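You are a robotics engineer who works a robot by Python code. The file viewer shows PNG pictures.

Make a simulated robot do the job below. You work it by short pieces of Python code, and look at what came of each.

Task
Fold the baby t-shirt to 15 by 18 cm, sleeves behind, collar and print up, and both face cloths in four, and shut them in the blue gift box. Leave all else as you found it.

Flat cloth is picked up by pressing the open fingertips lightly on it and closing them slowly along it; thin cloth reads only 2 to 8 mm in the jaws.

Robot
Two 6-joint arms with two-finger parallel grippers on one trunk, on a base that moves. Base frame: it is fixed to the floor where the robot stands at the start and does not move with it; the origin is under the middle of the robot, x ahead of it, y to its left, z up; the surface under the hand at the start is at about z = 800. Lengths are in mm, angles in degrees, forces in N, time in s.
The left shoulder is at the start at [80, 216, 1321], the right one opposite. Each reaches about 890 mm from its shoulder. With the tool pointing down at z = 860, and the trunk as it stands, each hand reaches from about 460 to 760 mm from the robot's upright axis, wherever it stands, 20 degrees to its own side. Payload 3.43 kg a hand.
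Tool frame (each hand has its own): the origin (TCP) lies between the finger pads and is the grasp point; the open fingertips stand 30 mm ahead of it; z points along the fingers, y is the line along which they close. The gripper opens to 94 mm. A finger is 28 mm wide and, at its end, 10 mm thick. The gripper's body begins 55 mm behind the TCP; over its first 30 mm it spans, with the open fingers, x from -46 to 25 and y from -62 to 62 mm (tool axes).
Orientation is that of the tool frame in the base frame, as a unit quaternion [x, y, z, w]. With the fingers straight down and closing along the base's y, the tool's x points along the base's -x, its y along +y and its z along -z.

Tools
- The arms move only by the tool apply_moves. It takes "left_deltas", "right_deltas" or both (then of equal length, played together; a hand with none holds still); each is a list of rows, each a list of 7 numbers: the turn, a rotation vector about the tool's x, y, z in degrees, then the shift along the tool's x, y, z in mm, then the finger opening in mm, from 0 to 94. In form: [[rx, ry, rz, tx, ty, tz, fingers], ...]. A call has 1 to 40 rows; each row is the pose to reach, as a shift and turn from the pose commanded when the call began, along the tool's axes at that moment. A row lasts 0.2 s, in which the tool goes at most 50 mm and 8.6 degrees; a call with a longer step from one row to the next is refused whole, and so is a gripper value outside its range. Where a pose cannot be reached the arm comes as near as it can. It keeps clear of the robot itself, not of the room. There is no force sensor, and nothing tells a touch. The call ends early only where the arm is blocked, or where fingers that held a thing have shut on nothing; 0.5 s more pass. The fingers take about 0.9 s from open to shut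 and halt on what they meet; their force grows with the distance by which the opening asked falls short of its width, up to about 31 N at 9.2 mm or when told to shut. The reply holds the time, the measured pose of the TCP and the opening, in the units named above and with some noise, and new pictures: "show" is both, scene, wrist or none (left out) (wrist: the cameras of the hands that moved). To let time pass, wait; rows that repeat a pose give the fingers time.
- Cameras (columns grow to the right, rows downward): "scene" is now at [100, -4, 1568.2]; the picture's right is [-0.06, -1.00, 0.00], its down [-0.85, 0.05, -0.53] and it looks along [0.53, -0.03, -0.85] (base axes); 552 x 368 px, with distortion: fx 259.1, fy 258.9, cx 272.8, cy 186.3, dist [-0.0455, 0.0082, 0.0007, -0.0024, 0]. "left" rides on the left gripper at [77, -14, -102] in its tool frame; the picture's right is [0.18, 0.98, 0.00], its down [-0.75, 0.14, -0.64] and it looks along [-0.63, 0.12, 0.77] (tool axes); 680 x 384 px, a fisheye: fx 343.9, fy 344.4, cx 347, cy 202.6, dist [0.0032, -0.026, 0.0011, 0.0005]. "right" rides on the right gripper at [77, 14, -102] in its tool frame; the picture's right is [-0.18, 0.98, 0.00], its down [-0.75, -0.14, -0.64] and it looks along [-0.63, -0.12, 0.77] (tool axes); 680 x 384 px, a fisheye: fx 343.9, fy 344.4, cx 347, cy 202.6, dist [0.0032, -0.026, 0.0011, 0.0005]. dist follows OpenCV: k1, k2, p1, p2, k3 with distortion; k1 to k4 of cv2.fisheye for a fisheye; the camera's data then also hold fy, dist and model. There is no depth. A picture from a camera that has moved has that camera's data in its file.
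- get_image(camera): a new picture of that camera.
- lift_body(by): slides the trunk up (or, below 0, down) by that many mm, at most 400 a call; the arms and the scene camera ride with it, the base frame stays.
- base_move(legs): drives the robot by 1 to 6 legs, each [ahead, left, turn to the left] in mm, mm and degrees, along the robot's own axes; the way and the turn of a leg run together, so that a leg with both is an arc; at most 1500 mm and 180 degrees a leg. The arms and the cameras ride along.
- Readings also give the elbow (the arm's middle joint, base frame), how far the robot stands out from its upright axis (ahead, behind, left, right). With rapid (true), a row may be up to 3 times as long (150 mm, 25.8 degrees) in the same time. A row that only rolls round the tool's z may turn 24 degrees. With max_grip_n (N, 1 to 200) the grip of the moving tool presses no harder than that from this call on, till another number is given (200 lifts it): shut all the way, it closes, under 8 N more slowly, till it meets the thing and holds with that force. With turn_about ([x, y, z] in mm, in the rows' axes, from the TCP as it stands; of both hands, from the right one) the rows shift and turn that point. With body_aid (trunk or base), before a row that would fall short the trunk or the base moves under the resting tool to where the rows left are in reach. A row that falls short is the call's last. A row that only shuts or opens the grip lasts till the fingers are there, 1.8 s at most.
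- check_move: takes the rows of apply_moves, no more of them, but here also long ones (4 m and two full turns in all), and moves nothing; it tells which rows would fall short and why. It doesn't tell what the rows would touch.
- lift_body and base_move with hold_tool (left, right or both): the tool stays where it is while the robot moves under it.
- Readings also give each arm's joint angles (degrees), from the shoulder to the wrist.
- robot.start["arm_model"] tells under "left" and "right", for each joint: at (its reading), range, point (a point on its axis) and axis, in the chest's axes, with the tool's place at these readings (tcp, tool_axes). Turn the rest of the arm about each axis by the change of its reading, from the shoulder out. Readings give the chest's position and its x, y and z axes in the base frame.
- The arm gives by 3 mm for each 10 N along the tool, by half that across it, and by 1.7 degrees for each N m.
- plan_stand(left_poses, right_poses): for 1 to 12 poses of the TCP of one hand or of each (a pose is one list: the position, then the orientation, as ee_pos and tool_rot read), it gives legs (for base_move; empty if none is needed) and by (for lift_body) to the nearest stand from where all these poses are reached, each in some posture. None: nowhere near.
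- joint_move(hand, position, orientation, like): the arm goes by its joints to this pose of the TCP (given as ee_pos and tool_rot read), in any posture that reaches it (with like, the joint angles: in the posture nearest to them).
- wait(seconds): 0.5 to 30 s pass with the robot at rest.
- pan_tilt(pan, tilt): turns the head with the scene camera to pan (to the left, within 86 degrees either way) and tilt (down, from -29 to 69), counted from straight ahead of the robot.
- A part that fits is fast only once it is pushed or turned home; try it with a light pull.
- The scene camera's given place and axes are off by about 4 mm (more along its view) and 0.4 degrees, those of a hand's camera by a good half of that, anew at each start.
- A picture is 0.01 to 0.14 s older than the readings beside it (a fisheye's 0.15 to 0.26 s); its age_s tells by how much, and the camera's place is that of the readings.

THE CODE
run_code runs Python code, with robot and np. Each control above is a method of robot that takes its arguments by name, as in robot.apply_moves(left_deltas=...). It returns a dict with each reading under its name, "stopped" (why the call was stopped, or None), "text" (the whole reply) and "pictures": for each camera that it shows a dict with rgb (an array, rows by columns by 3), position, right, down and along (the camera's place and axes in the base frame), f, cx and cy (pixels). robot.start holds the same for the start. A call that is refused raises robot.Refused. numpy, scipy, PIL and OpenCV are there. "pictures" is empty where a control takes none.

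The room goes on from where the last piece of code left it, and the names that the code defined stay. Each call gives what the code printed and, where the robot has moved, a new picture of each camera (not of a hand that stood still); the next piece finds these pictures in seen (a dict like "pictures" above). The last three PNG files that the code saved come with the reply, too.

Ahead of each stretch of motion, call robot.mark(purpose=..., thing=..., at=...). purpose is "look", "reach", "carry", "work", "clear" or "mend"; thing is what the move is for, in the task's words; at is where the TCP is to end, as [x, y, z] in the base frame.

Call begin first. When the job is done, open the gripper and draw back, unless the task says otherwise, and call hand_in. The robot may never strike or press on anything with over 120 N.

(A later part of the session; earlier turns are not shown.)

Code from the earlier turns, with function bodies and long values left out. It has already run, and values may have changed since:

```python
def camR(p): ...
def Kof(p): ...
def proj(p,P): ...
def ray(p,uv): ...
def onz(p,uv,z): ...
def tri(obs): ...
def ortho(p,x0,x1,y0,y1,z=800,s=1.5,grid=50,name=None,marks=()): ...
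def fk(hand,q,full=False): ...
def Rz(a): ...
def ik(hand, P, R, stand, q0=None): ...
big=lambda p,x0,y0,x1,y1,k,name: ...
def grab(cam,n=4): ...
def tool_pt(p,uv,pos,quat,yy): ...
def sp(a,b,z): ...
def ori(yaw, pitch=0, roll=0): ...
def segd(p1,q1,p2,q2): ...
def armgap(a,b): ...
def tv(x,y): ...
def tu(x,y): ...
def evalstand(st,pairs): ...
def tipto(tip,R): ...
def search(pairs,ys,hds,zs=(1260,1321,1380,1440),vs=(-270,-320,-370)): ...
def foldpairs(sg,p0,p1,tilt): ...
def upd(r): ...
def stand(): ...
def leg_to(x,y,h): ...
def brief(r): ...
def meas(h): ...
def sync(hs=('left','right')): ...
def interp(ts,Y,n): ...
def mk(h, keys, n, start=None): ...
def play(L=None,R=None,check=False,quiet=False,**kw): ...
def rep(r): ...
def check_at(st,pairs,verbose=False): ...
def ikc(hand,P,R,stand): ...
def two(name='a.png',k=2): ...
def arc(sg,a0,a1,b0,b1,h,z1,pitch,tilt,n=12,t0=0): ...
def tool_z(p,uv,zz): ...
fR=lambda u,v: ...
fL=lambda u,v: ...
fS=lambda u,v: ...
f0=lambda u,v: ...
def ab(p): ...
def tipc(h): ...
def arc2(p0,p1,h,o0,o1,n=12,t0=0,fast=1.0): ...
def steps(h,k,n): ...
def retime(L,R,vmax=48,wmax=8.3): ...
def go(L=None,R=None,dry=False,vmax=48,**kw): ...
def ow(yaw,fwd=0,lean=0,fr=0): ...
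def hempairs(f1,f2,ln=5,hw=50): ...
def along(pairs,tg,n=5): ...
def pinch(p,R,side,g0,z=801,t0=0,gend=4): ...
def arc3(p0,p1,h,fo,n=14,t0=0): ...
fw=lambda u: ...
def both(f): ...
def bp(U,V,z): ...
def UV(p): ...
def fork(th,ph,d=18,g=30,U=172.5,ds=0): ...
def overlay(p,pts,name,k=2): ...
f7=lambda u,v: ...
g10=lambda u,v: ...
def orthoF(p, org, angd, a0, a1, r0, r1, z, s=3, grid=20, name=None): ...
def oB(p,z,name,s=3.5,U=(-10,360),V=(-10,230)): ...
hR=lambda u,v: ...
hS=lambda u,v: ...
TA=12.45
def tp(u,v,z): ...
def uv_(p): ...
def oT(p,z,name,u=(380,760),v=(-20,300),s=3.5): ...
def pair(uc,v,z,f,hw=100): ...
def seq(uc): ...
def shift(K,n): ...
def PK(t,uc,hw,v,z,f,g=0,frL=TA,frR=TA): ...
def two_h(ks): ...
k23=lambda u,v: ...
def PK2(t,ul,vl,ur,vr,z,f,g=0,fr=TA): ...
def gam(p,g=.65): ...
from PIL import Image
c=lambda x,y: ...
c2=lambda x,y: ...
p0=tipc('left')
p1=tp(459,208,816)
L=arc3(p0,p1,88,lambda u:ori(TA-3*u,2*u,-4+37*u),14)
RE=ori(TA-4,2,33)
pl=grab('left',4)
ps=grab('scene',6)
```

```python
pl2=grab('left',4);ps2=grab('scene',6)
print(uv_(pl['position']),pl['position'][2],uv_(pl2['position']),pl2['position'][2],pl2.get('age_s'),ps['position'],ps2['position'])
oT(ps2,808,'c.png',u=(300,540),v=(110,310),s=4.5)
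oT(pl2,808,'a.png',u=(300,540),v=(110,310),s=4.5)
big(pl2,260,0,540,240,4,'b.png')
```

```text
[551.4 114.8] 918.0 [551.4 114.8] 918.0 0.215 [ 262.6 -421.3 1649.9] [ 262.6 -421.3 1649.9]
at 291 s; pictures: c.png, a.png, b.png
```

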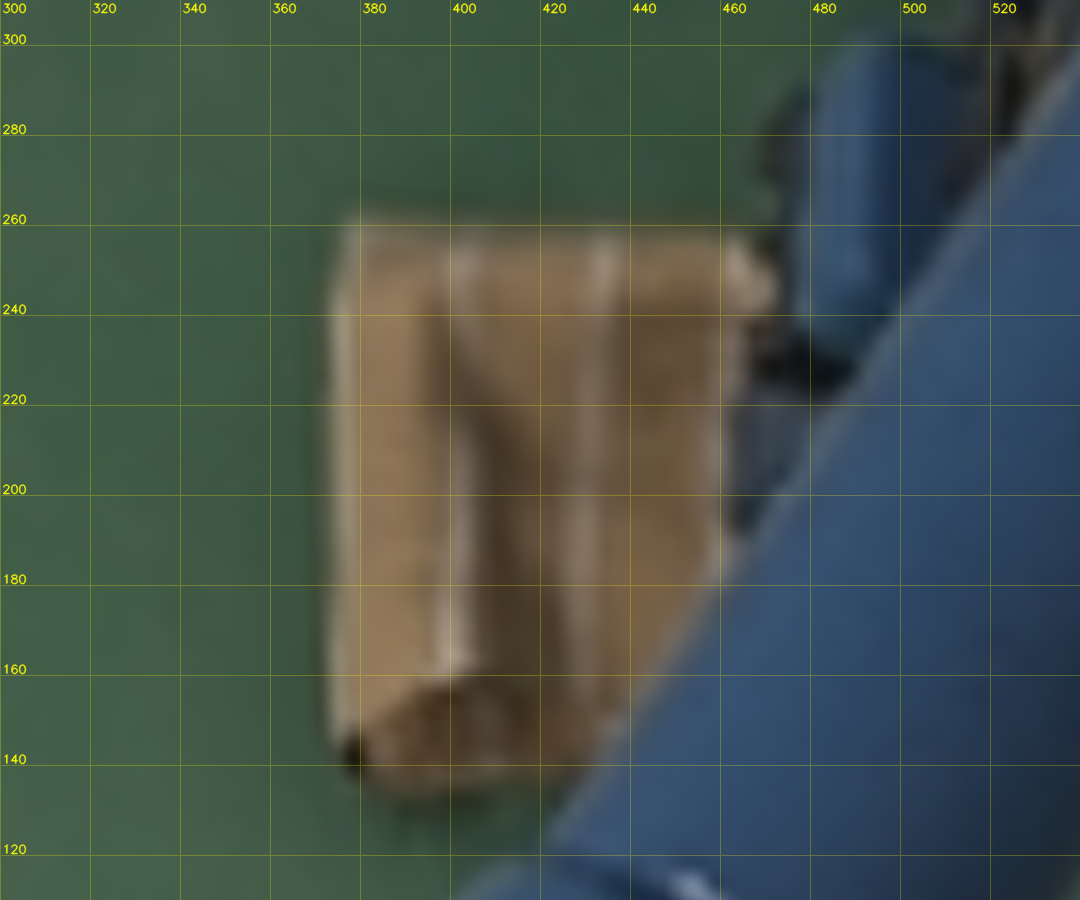

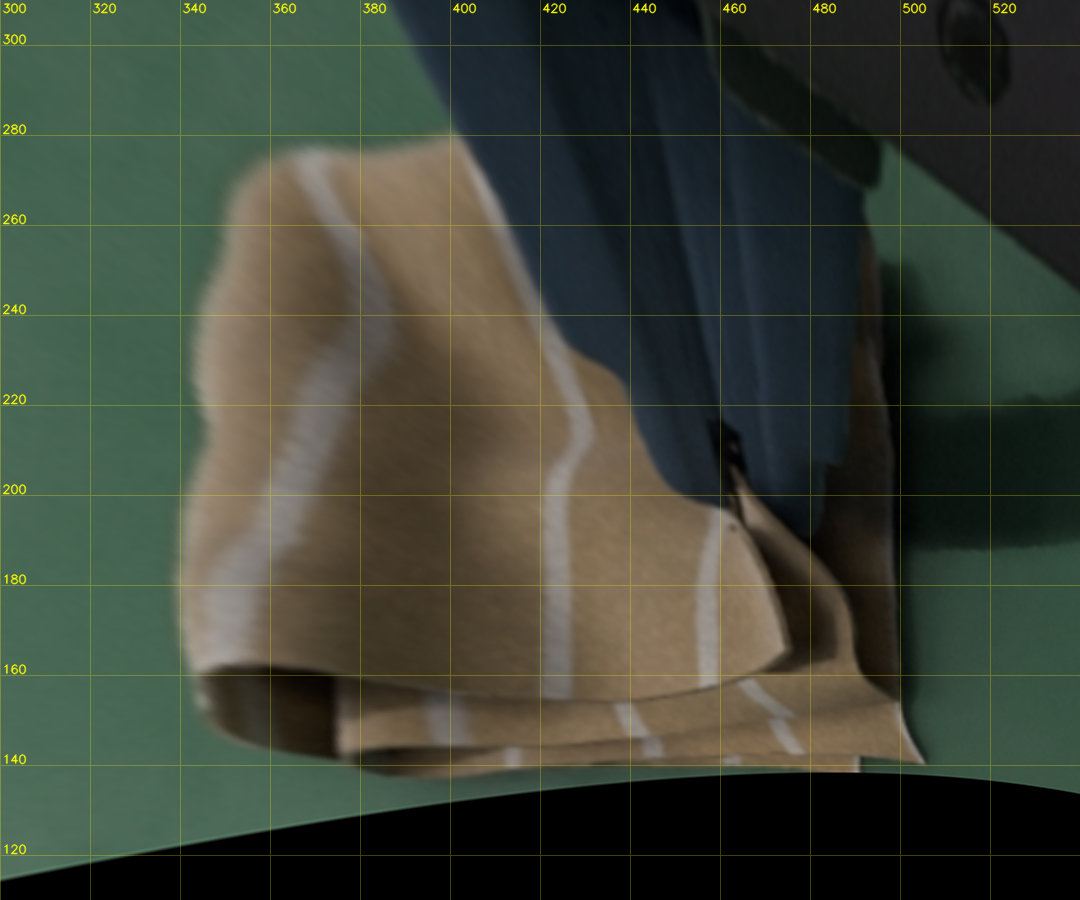

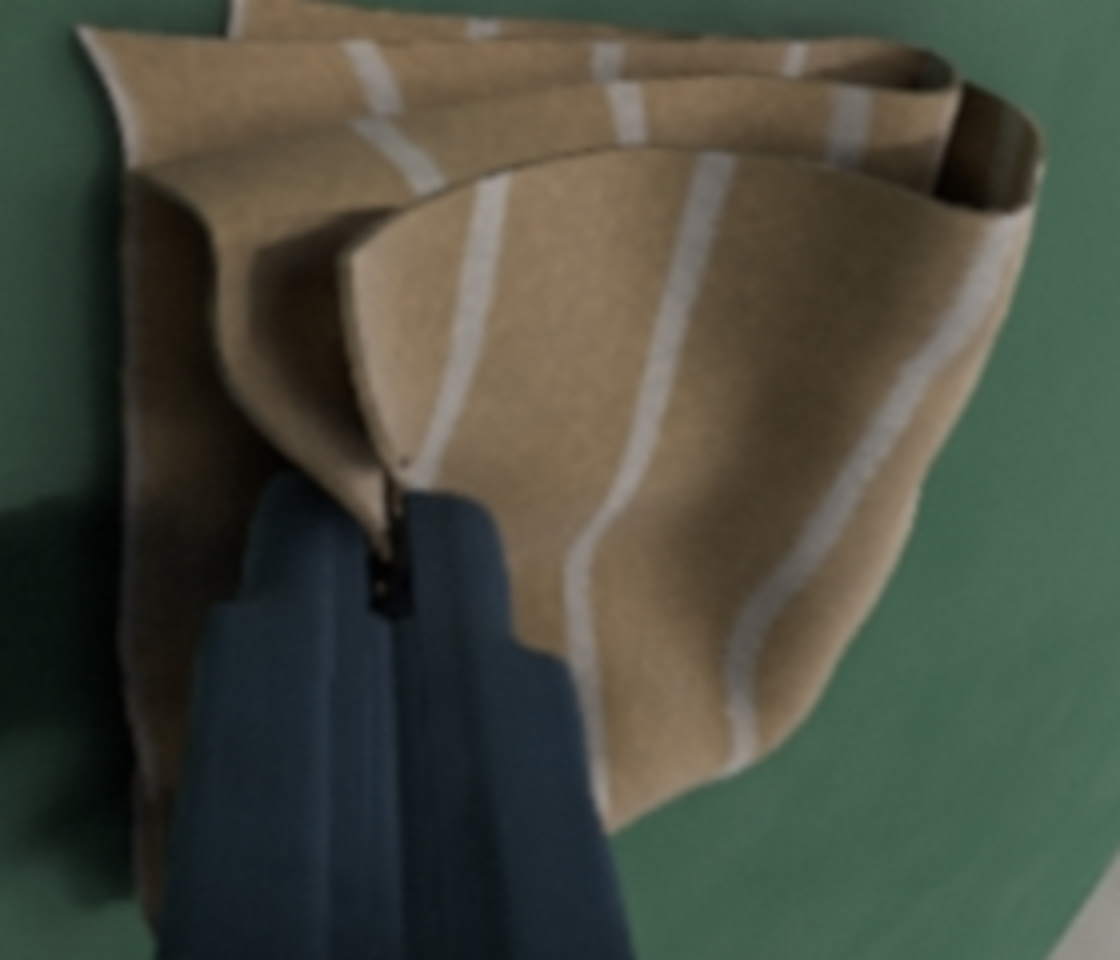

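```python
robot.mark(purpose='clear',thing='tan face cloth',at=list(map(float,tipto(tp(290,200,1000),ori(TA,26,0))[0])))
y=TA-4
L=[(2,tp(474,203,818),ori(y,2,25),14),(4,tp(477,203,817),ori(y,1,13),28),(6,tp(487,202,813.5),ori(y,0,2),28),(9,tp(511,201,812.5),ori(y,0,-5),28),(11,tp(505,201,846),ori(y,2,-4),30)]
r=go(L=L)
robot.wait(seconds=0.5) if False else None
pl=grab('left',4);ps=grab('scene',6)
oT(pl,808,'a.png',u=(330,570),v=(100,300),s=4.5)
Image.fromarray(pl['rgb']).resize((1360,768),Image.BICUBIC).save('b.png')
```

```text
t 293.2 stopped None chest z 1405.3
  left tip [ 655.9 -267.7  846.5] err [-1.3  0.1  0.5] rot err 0.2 gap 28.5 [-18.0, 15.1, 0.0, 84.3, 3.6, -96.5, 14.7]
  right tip [ 675.9 -494.   881.4] err [0.6 0.2 1.4] rot err 0.5 gap 28.2 [-7.5, 2.8, 0.0, 106.1, -0.9, -98.7, 7.4]
["left joints allow a turn about the tool's z of: [180.0, -150.0]"]
at 293 s; pictures: scene, left, a.png, b.png
```

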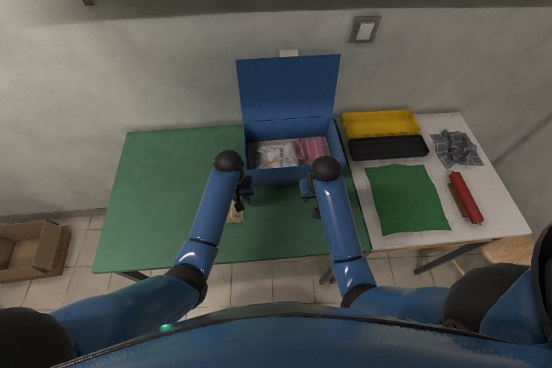

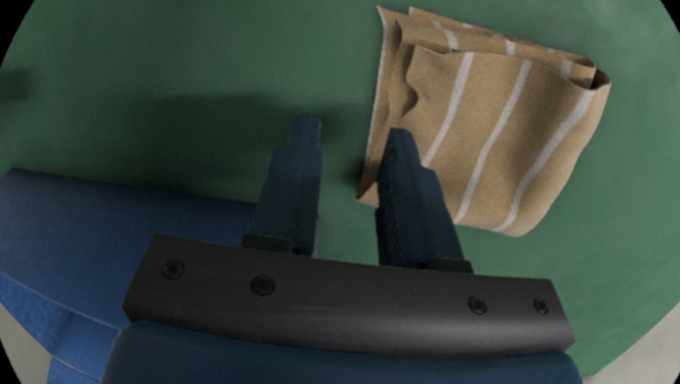

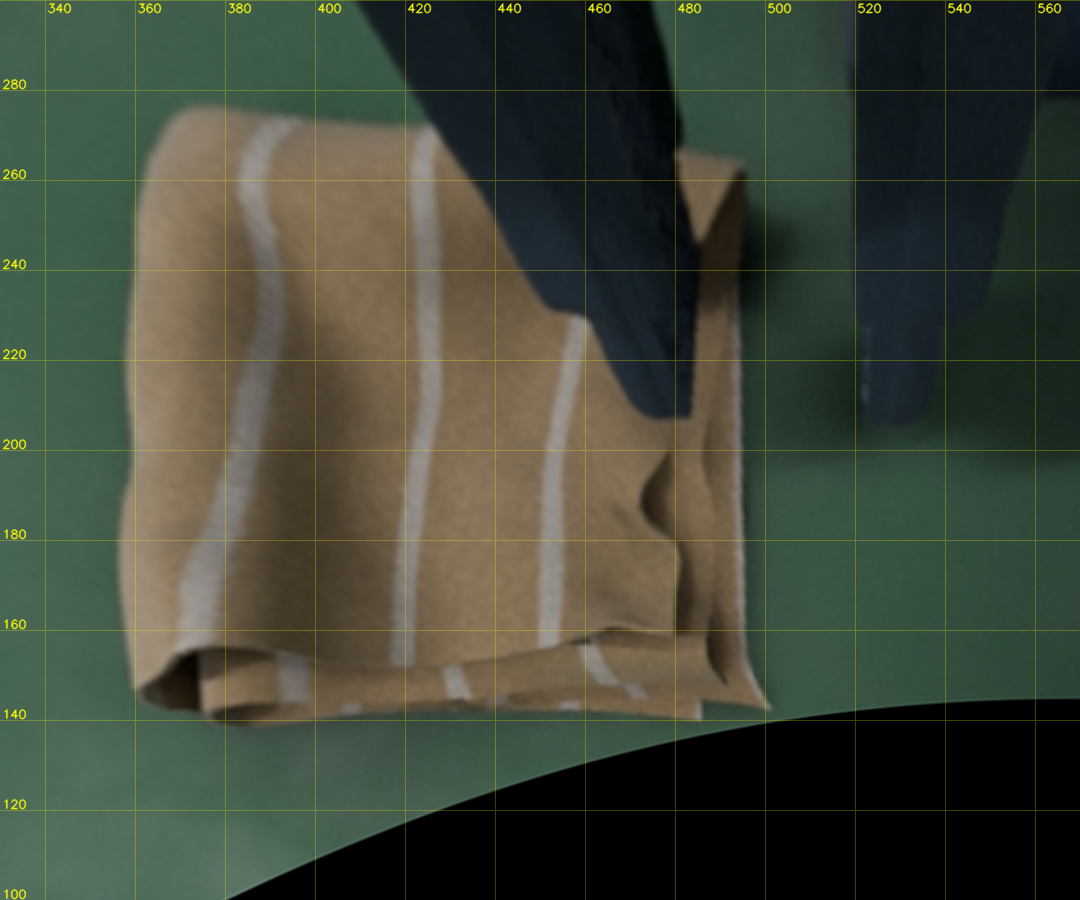

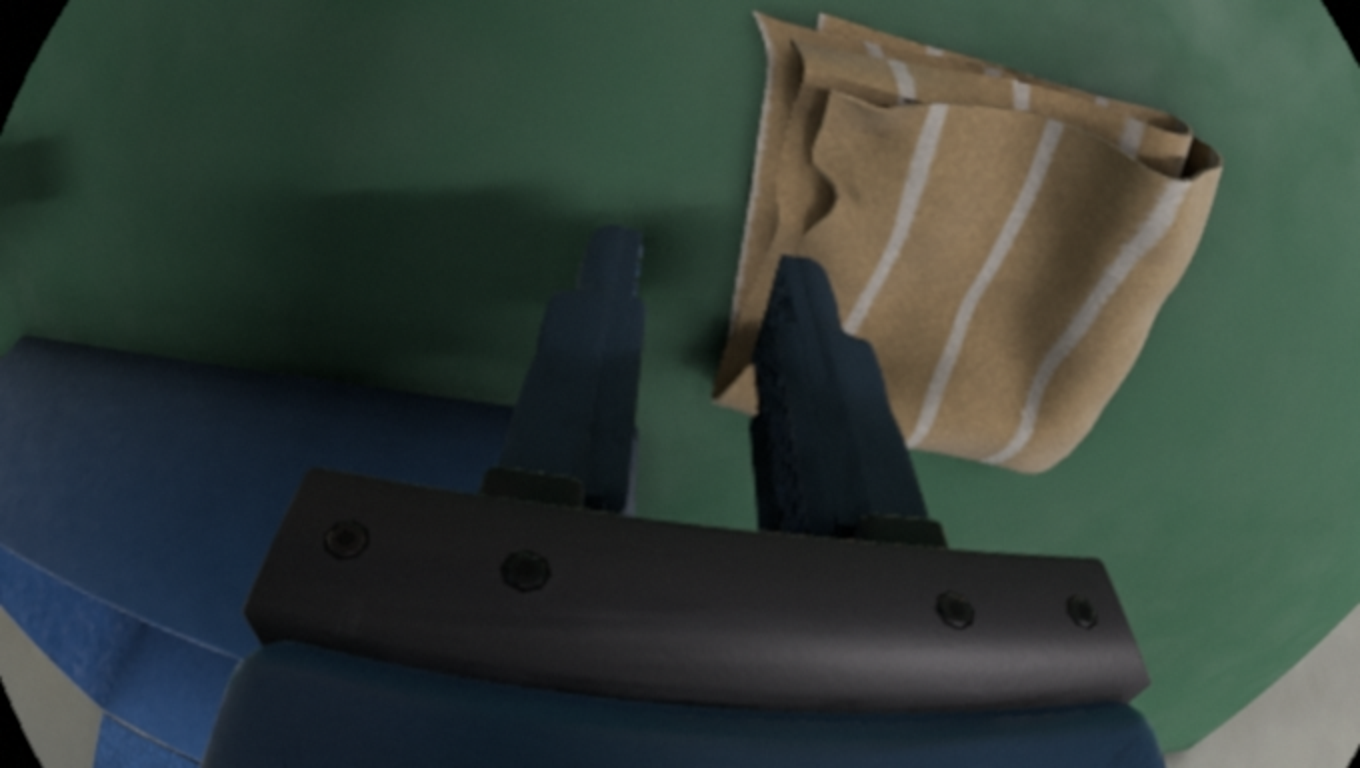

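```python
RQ=ori(TA,0,-4)   # placeholder, set below
RQ=ori(TA,0,4)
robot.mark(purpose='reach',thing='tan face cloth',at=list(map(float,tipto(tp(481,202,801),RQ)[0])))
L=[(4,tp(420,200,910),ori(TA-2,10,-2),34),(9,tp(290,200,1000),ori(TA,26,0),40)]
R=[(3,tp(690,176,878),ori(TA,9,0),31),(10,tp(484,200,842),RQ,34)]
go(L,R,dry=True)
```

```text
left max step 41.0 4.2 margins [17, 15, 13, 12, 11, 11, 12, 12, 13, 13]
right max step 40.2 2.0 margins [16, 16, 16, 16, 16, 17, 19, 21, 23, 23]
gap [155, 158, 166, 167, 161, 157, 154, 149, 138, 131]
every row is in reach
at 293 s; pictures: scene
```

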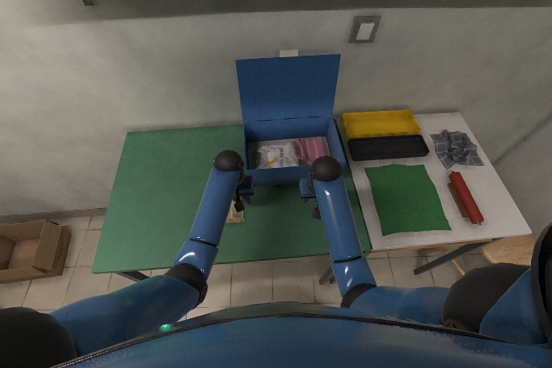

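```python
r=go(L,R)
pr=grab('right',4);ps=grab('scene',6)
oT(pr,808,'a.png',u=(330,570),v=(100,300),s=4.5)
Image.fromarray(pr['rgb']).resize((1360,768),Image.BICUBIC).save('b.png')
```

```text
t 295.7 stopped None chest z 1405.3
  left tip [608.5 -58.  999.7] err [-1.3  0.1 -0.3] rot err 0.3 gap 40.3 [10.2, 3.8, 0.0, 123.9, 4.7, -102.0, -7.9]
  right tip [ 652.8 -246.9  844.2] err [1.2 0.6 2.2] rot err 0.4 gap 34.2 [-32.6, 26.9, 0.0, 66.1, 3.5, -90.5, 33.0]
["left joints allow a turn about the tool's z of: [160.0, -180.0]", "right joints allow a turn about the tool's z of: [140.0, -200.0]"]
at 296 s; pictures: scene, right, left, a.png, b.png
```

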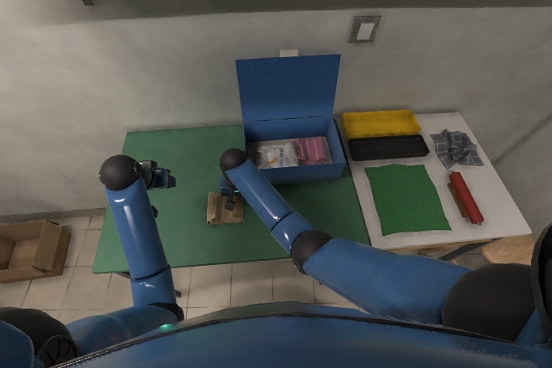

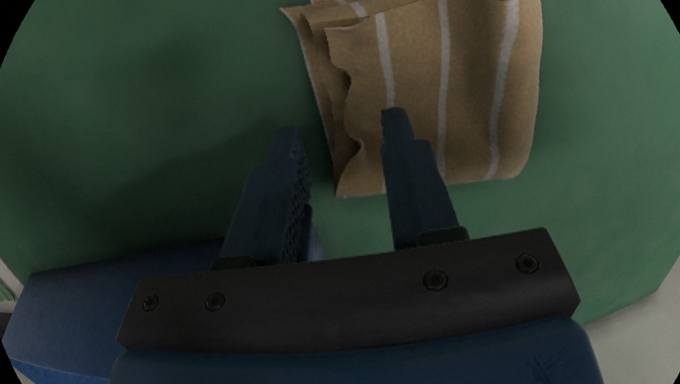

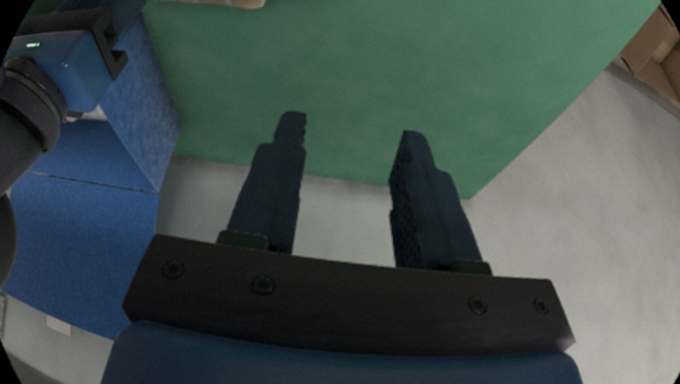

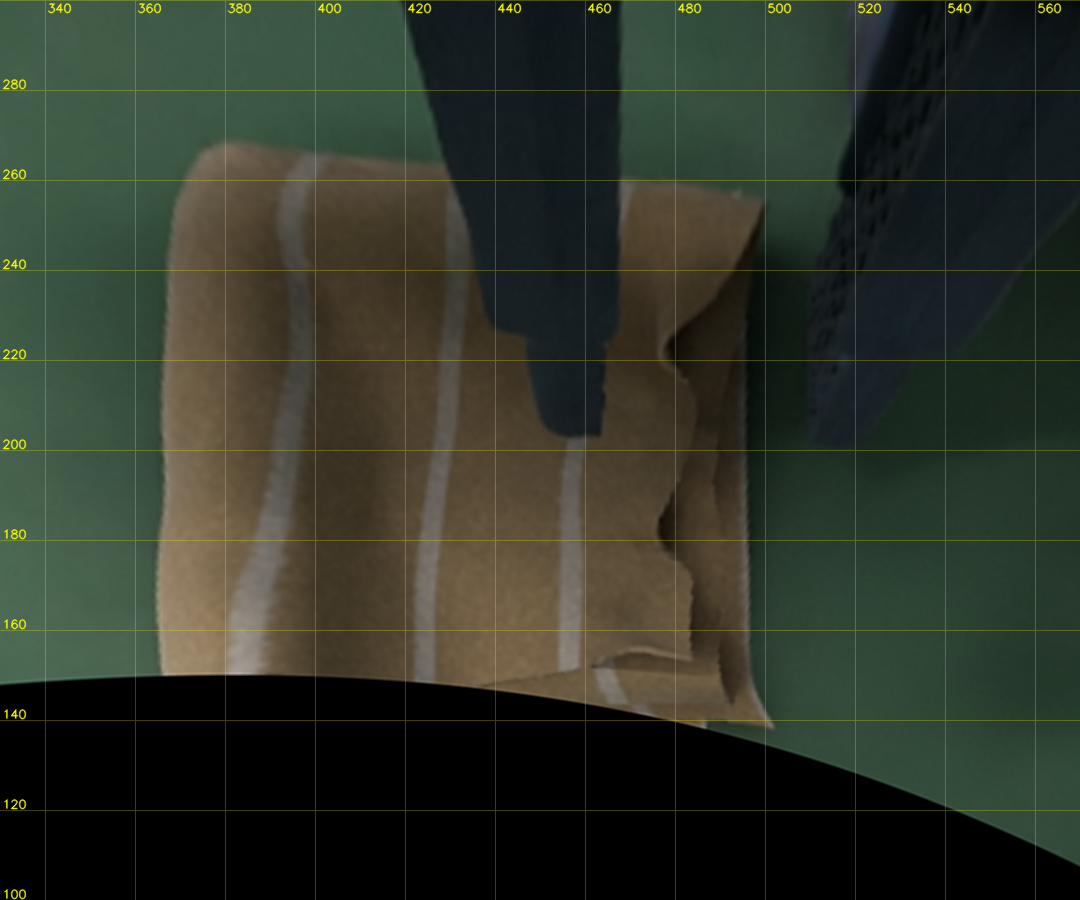

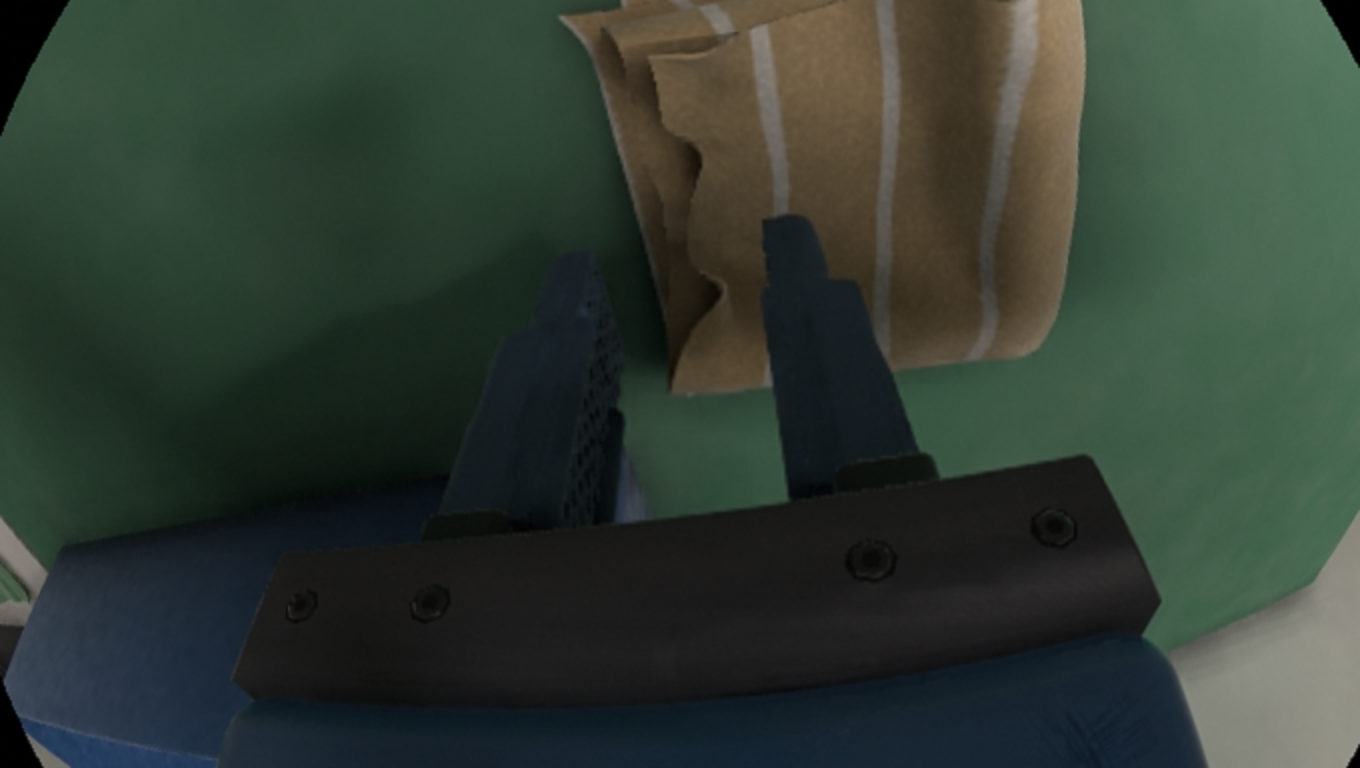

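```python
RQ=ori(TA-2,0,4.2);p=tp(482,197,797.3)
Rk=[(2,tp(482,197,814),RQ,36),(4,p,RQ,36),(5,p,RQ,36)]+pinch(p,RQ,1,36,z=797.3,t0=5)
r=go(R=Rk)
pr=grab('right',4);ps=grab('scene',6)
oT(pr,808,'a.png',u=(330,570),v=(100,300),s=4.5)
big(pr,240,0,580,230,4,'b.png')
```

```text
t 298.8 stopped None chest z 1405.3
  left tip [607.6 -58.5 999.9] err [-2.2 -0.4 -0.1] rot err 0.3 gap 40.3 [10.1, 3.8, 0.0, 123.9, 4.7, -102.0, -7.9]
  right tip [ 648.6 -229.3  803.9] err [3.2 1.2 6.6] rot err 0.5 gap 6.1 [-34.3, 30.1, 0.0, 53.5, 3.4, -80.6, 36.0]
["right joints allow a turn about the tool's z of: [130.0, -200.0]"]
at 299 s; pictures: scene, right, a.png, b.png
```

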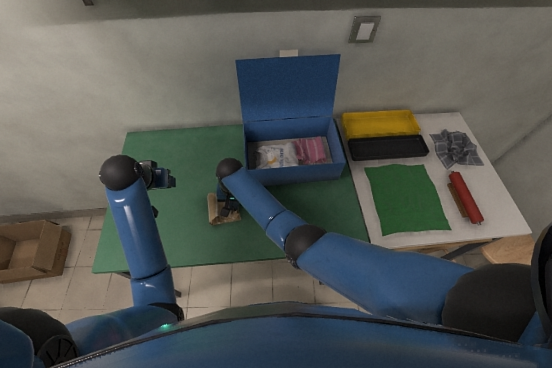

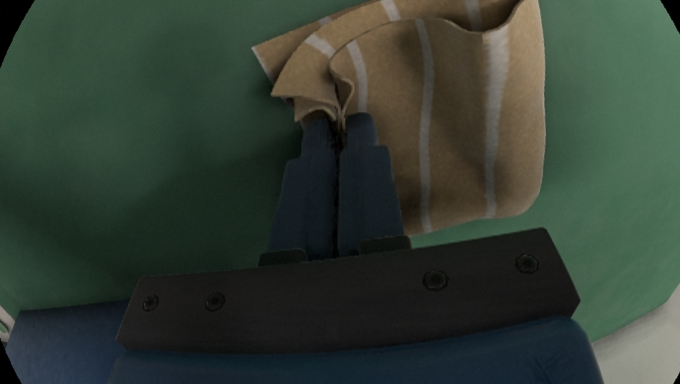

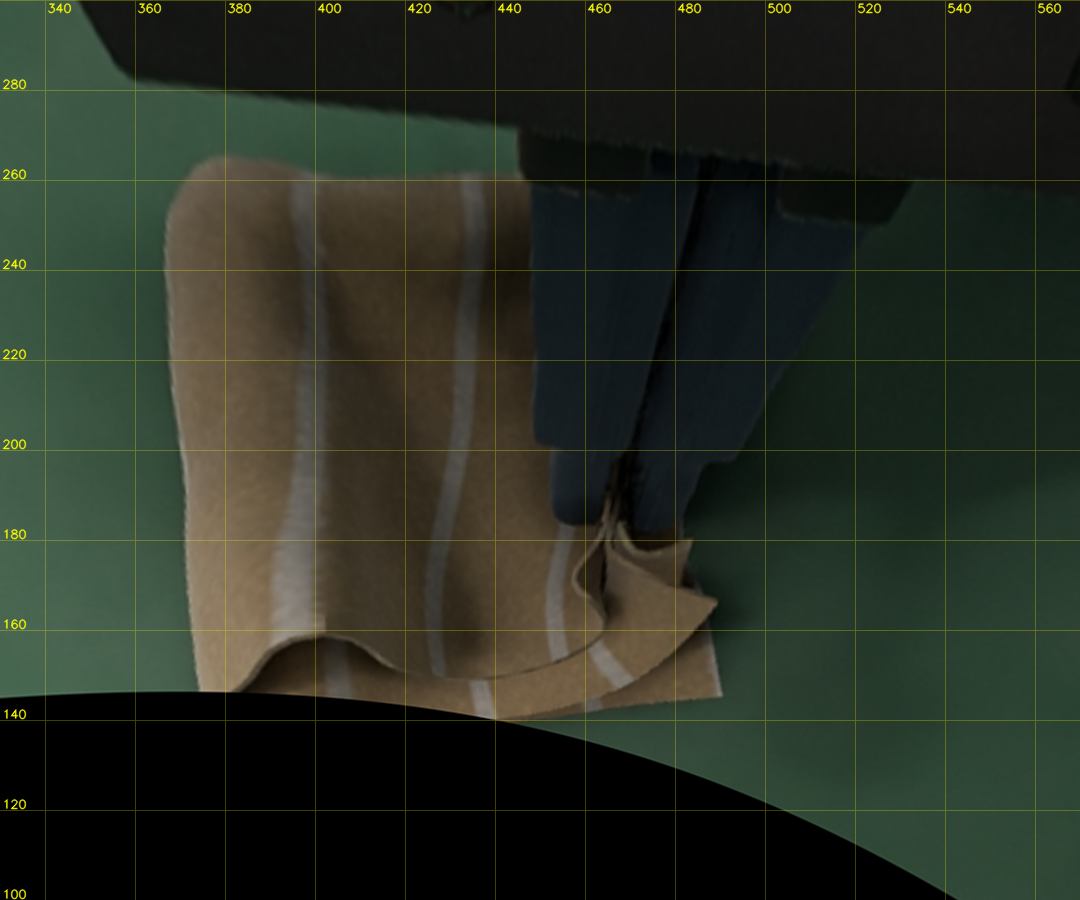

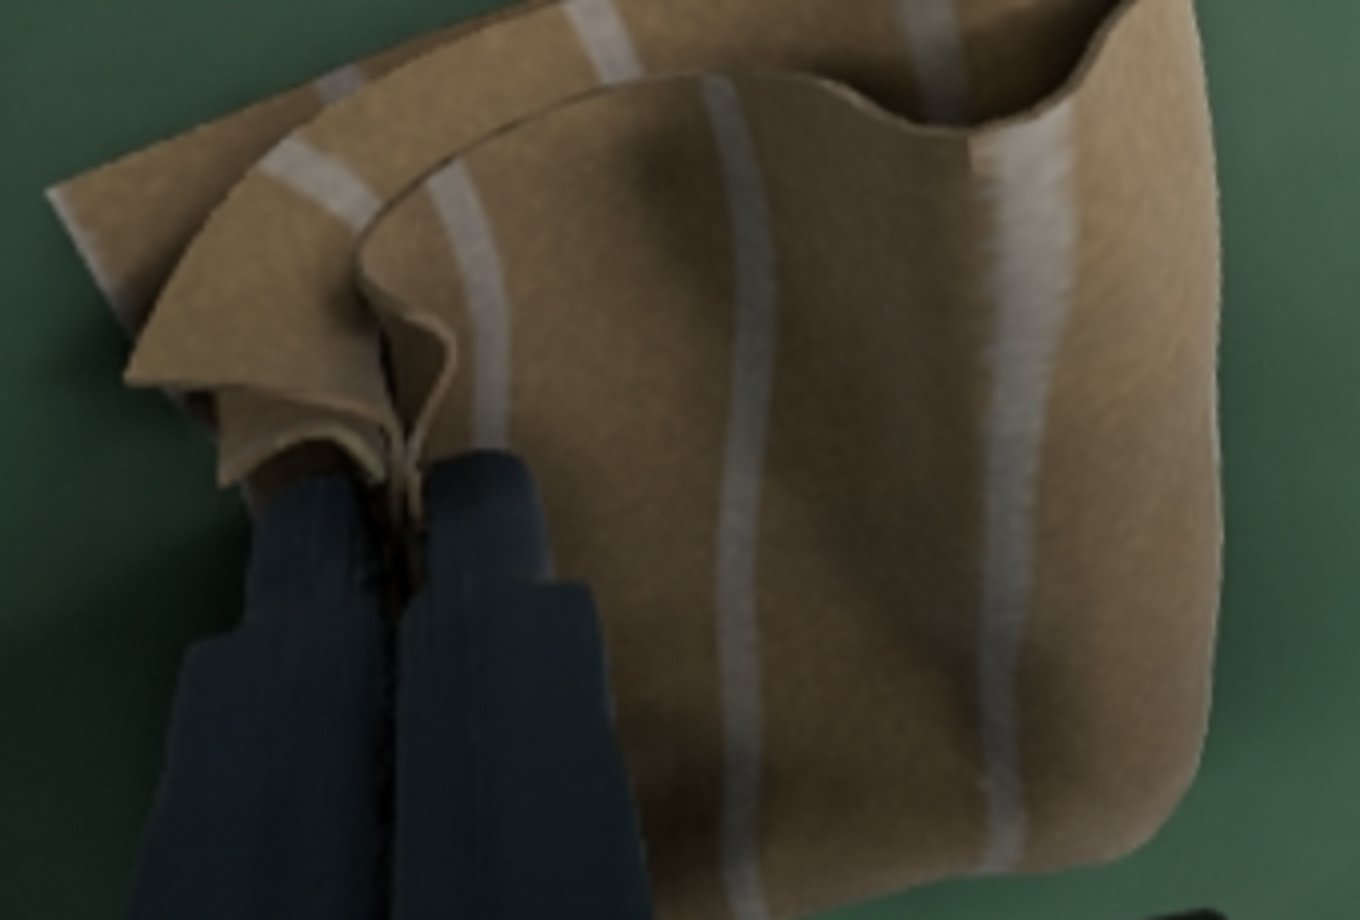

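```python
pc=tipc('right')
r=go(R=[(3,np.array([pc[0],pc[1],822.]),RQ,0),(4,np.array([pc[0],pc[1],822.]),RQ,0)])
pr=grab('right',4);pl=grab('left',4)
oT(pr,802,'a.png',u=(330,570),v=(100,300),s=4.5)
big(pr,240,0,580,230,4,'b.png')
```

```text
t 299.9 stopped None chest z 1405.3
  left tip [608.2 -58.2 999.9] err [-1.6 -0.1 -0.1] rot err 0.3 gap 40.3 [10.1, 3.8, 0.0, 123.9, 4.7, -102.0, -7.9]
  right tip [ 647.  -230.1  824.5] err [1.7 0.4 2.5] rot err 0.5 gap 3.8 [-34.3, 28.7, 0.0, 59.5, 3.4, -85.4, 36.3]
["right joints allow a turn about the tool's z of: [130.0, -200.0]"]
at 300 s; pictures: scene, right, a.png, b.png
```

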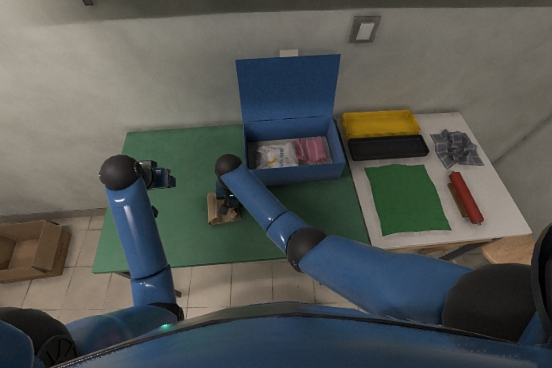

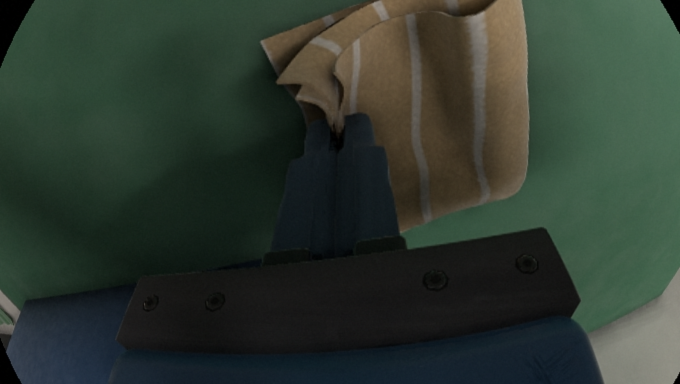

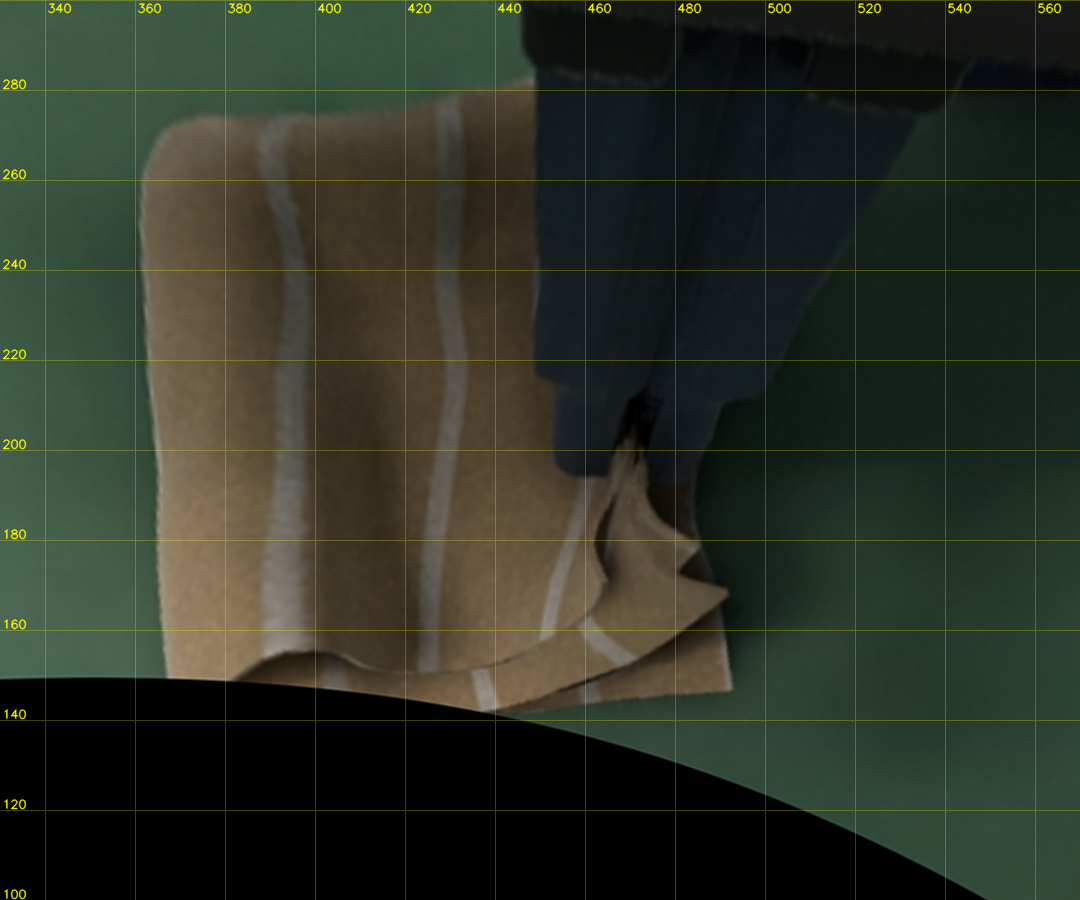

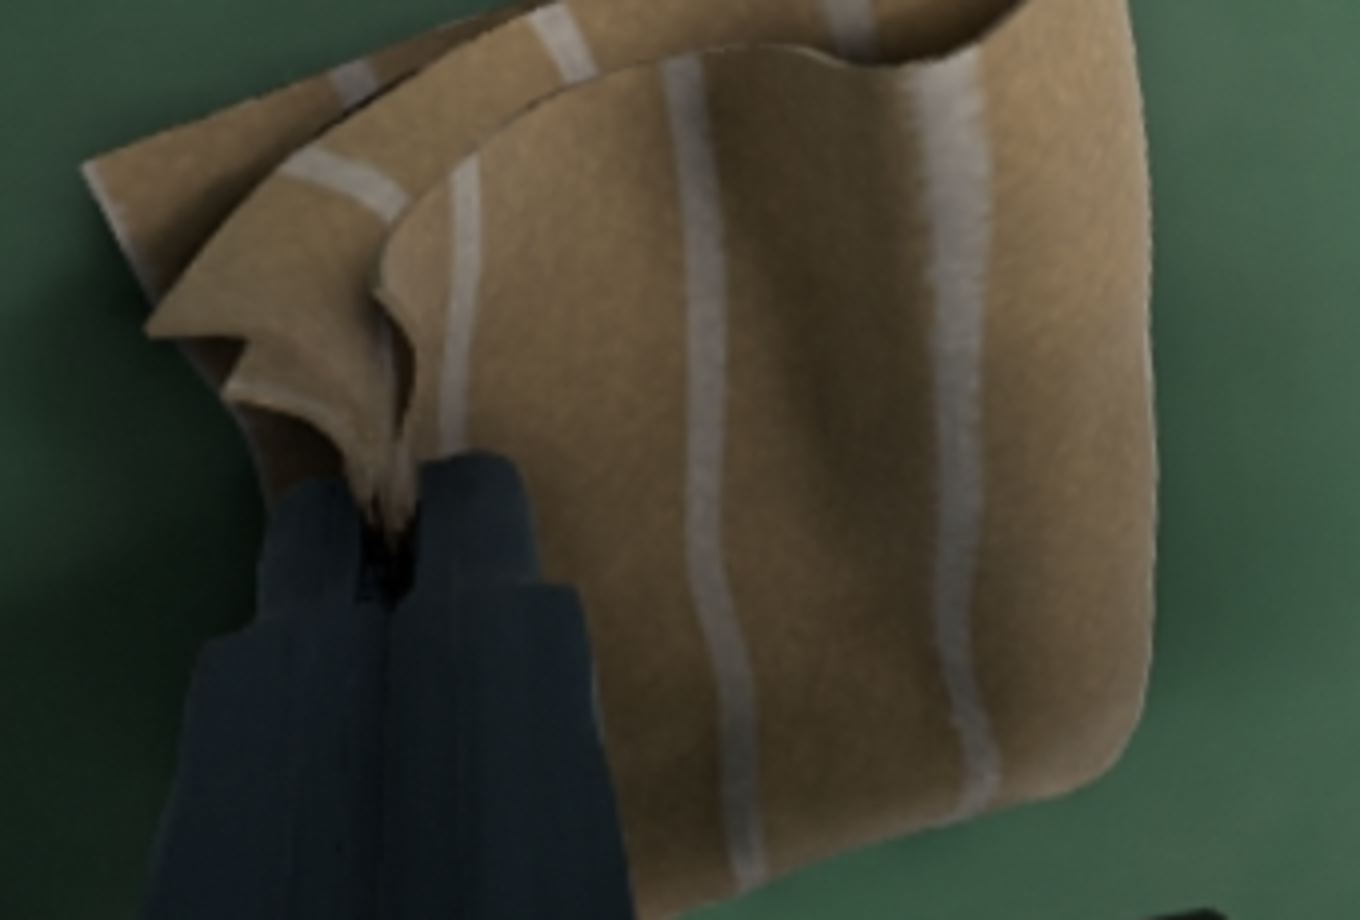

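```python
robot.mark(purpose='mend',thing='tan face cloth',at=list(map(float,tipto(tp(460,197,798),ori(TA-2,0,12))[0])))
y=TA-2;p=tp(474,197,798)
Rk=[(2,tp(467,197,806),ori(y,0,6),0),(3,tp(468,197,805),ori(y,0,6.5),16),(5,tp(474,197,805),ori(y,0,6.5),32),(6,tp(474,197,804),ori(y,0,6.5),32),(8,p,ori(y,0,6.5),32)]
r=go(R=Rk)
pr=grab('right',4)
oT(pr,802,'a.png',u=(330,570),v=(100,300),s=4.5)
big(pr,240,0,580,230,4,'b.png')
```

```text
t 301.7 stopped None chest z 1405.5
  left tip [ 607.3  -58.7 1000.4] err [-2.5 -0.6  0.4] rot err 0.4 gap 40.3 [10.1, 3.8, 0.0, 123.8, 4.7, -102.0, -7.9]
  right tip [ 647.7 -238.1  803.2] err [1.2 0.2 5.2] rot err 0.4 gap 32.3 [-32.7, 27.6, 0.0, 57.3, 5.7, -80.9, 34.1]
["right joints allow a turn about the tool's z of: [130.0, -200.0]"]
at 302 s; pictures: scene, right, a.png, b.png
```

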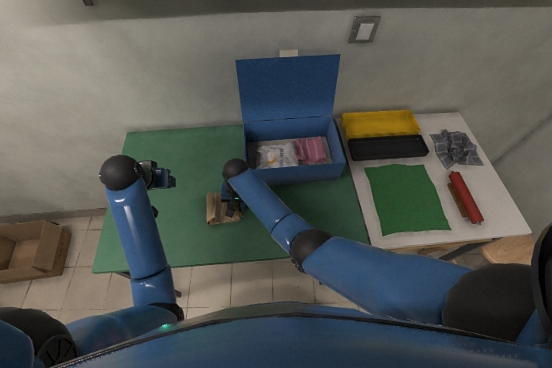

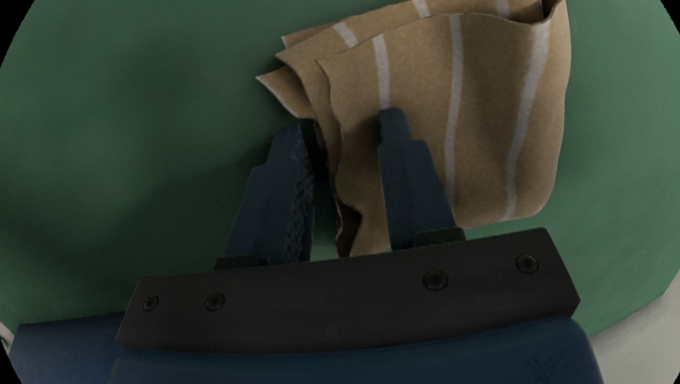

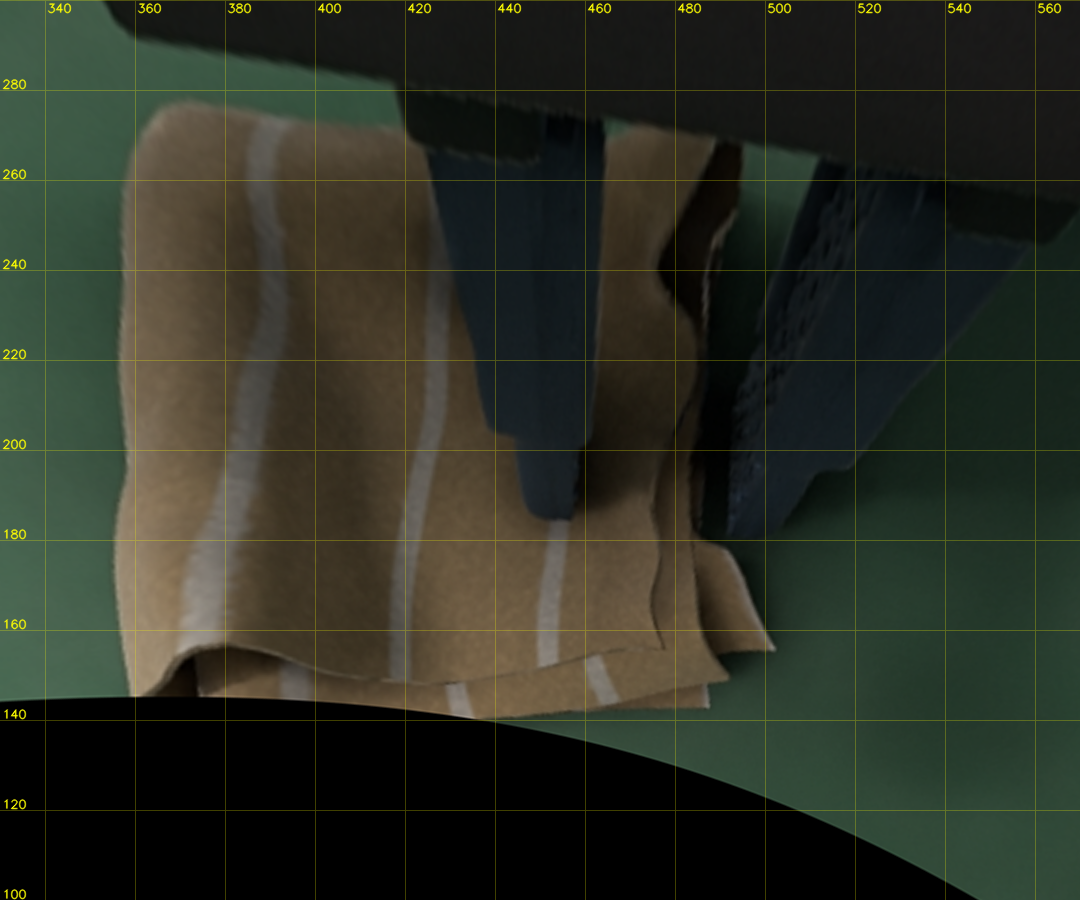

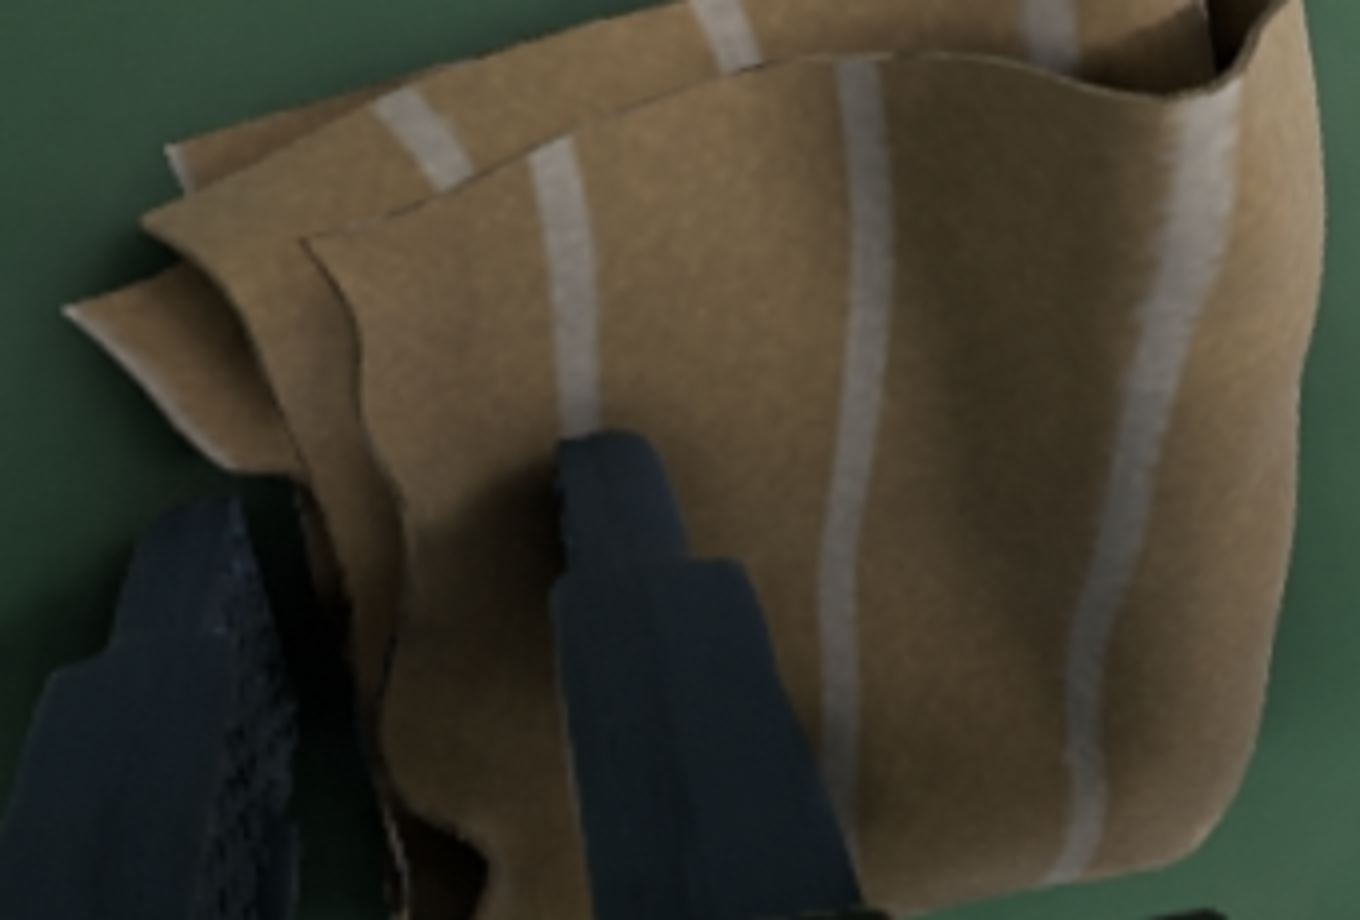

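```python
z=798.3
Rk=[(1,tp(474,197,z),ori(y,0,8),27),(4,tp(467,197,z),ori(y,0,11.5),13),(5,tp(463.8,197,z),ori(y,0,14),0),(7,tp(460,197,z),ori(y,0,15),0),(8,tp(460,197,z),ori(y,0,15),0),(11,tp(459,197,824),ori(y,0,13),0),(12,tp(459,197,824),ori(y,0,13),0)]
r=go(R=Rk)
pr=grab('right',4)
oT(pr,802,'a.png',u=(330,570),v=(100,300),s=4.5)
big(pr,240,0,580,230,4,'b.png')
```

```text
t 304.4 stopped None chest z 1405.3
  left tip [607.9 -58.  999.8] err [-1.9  0.1 -0.2] rot err 0.3 gap 40.3 [10.2, 3.8, 0.0, 123.9, 4.7, -102.1, -7.9]
  right tip [ 645.3 -223.2  826. ] err [1.9 0.5 2. ] rot err 0.6 gap 4.8 [-31.8, 25.3, 0.0, 64.4, 11.0, -82.0, 33.1]
["right joints allow a turn about the tool's z of: [140.0, -200.0]"]
at 304 s; pictures: scene, right, a.png, b.png
```

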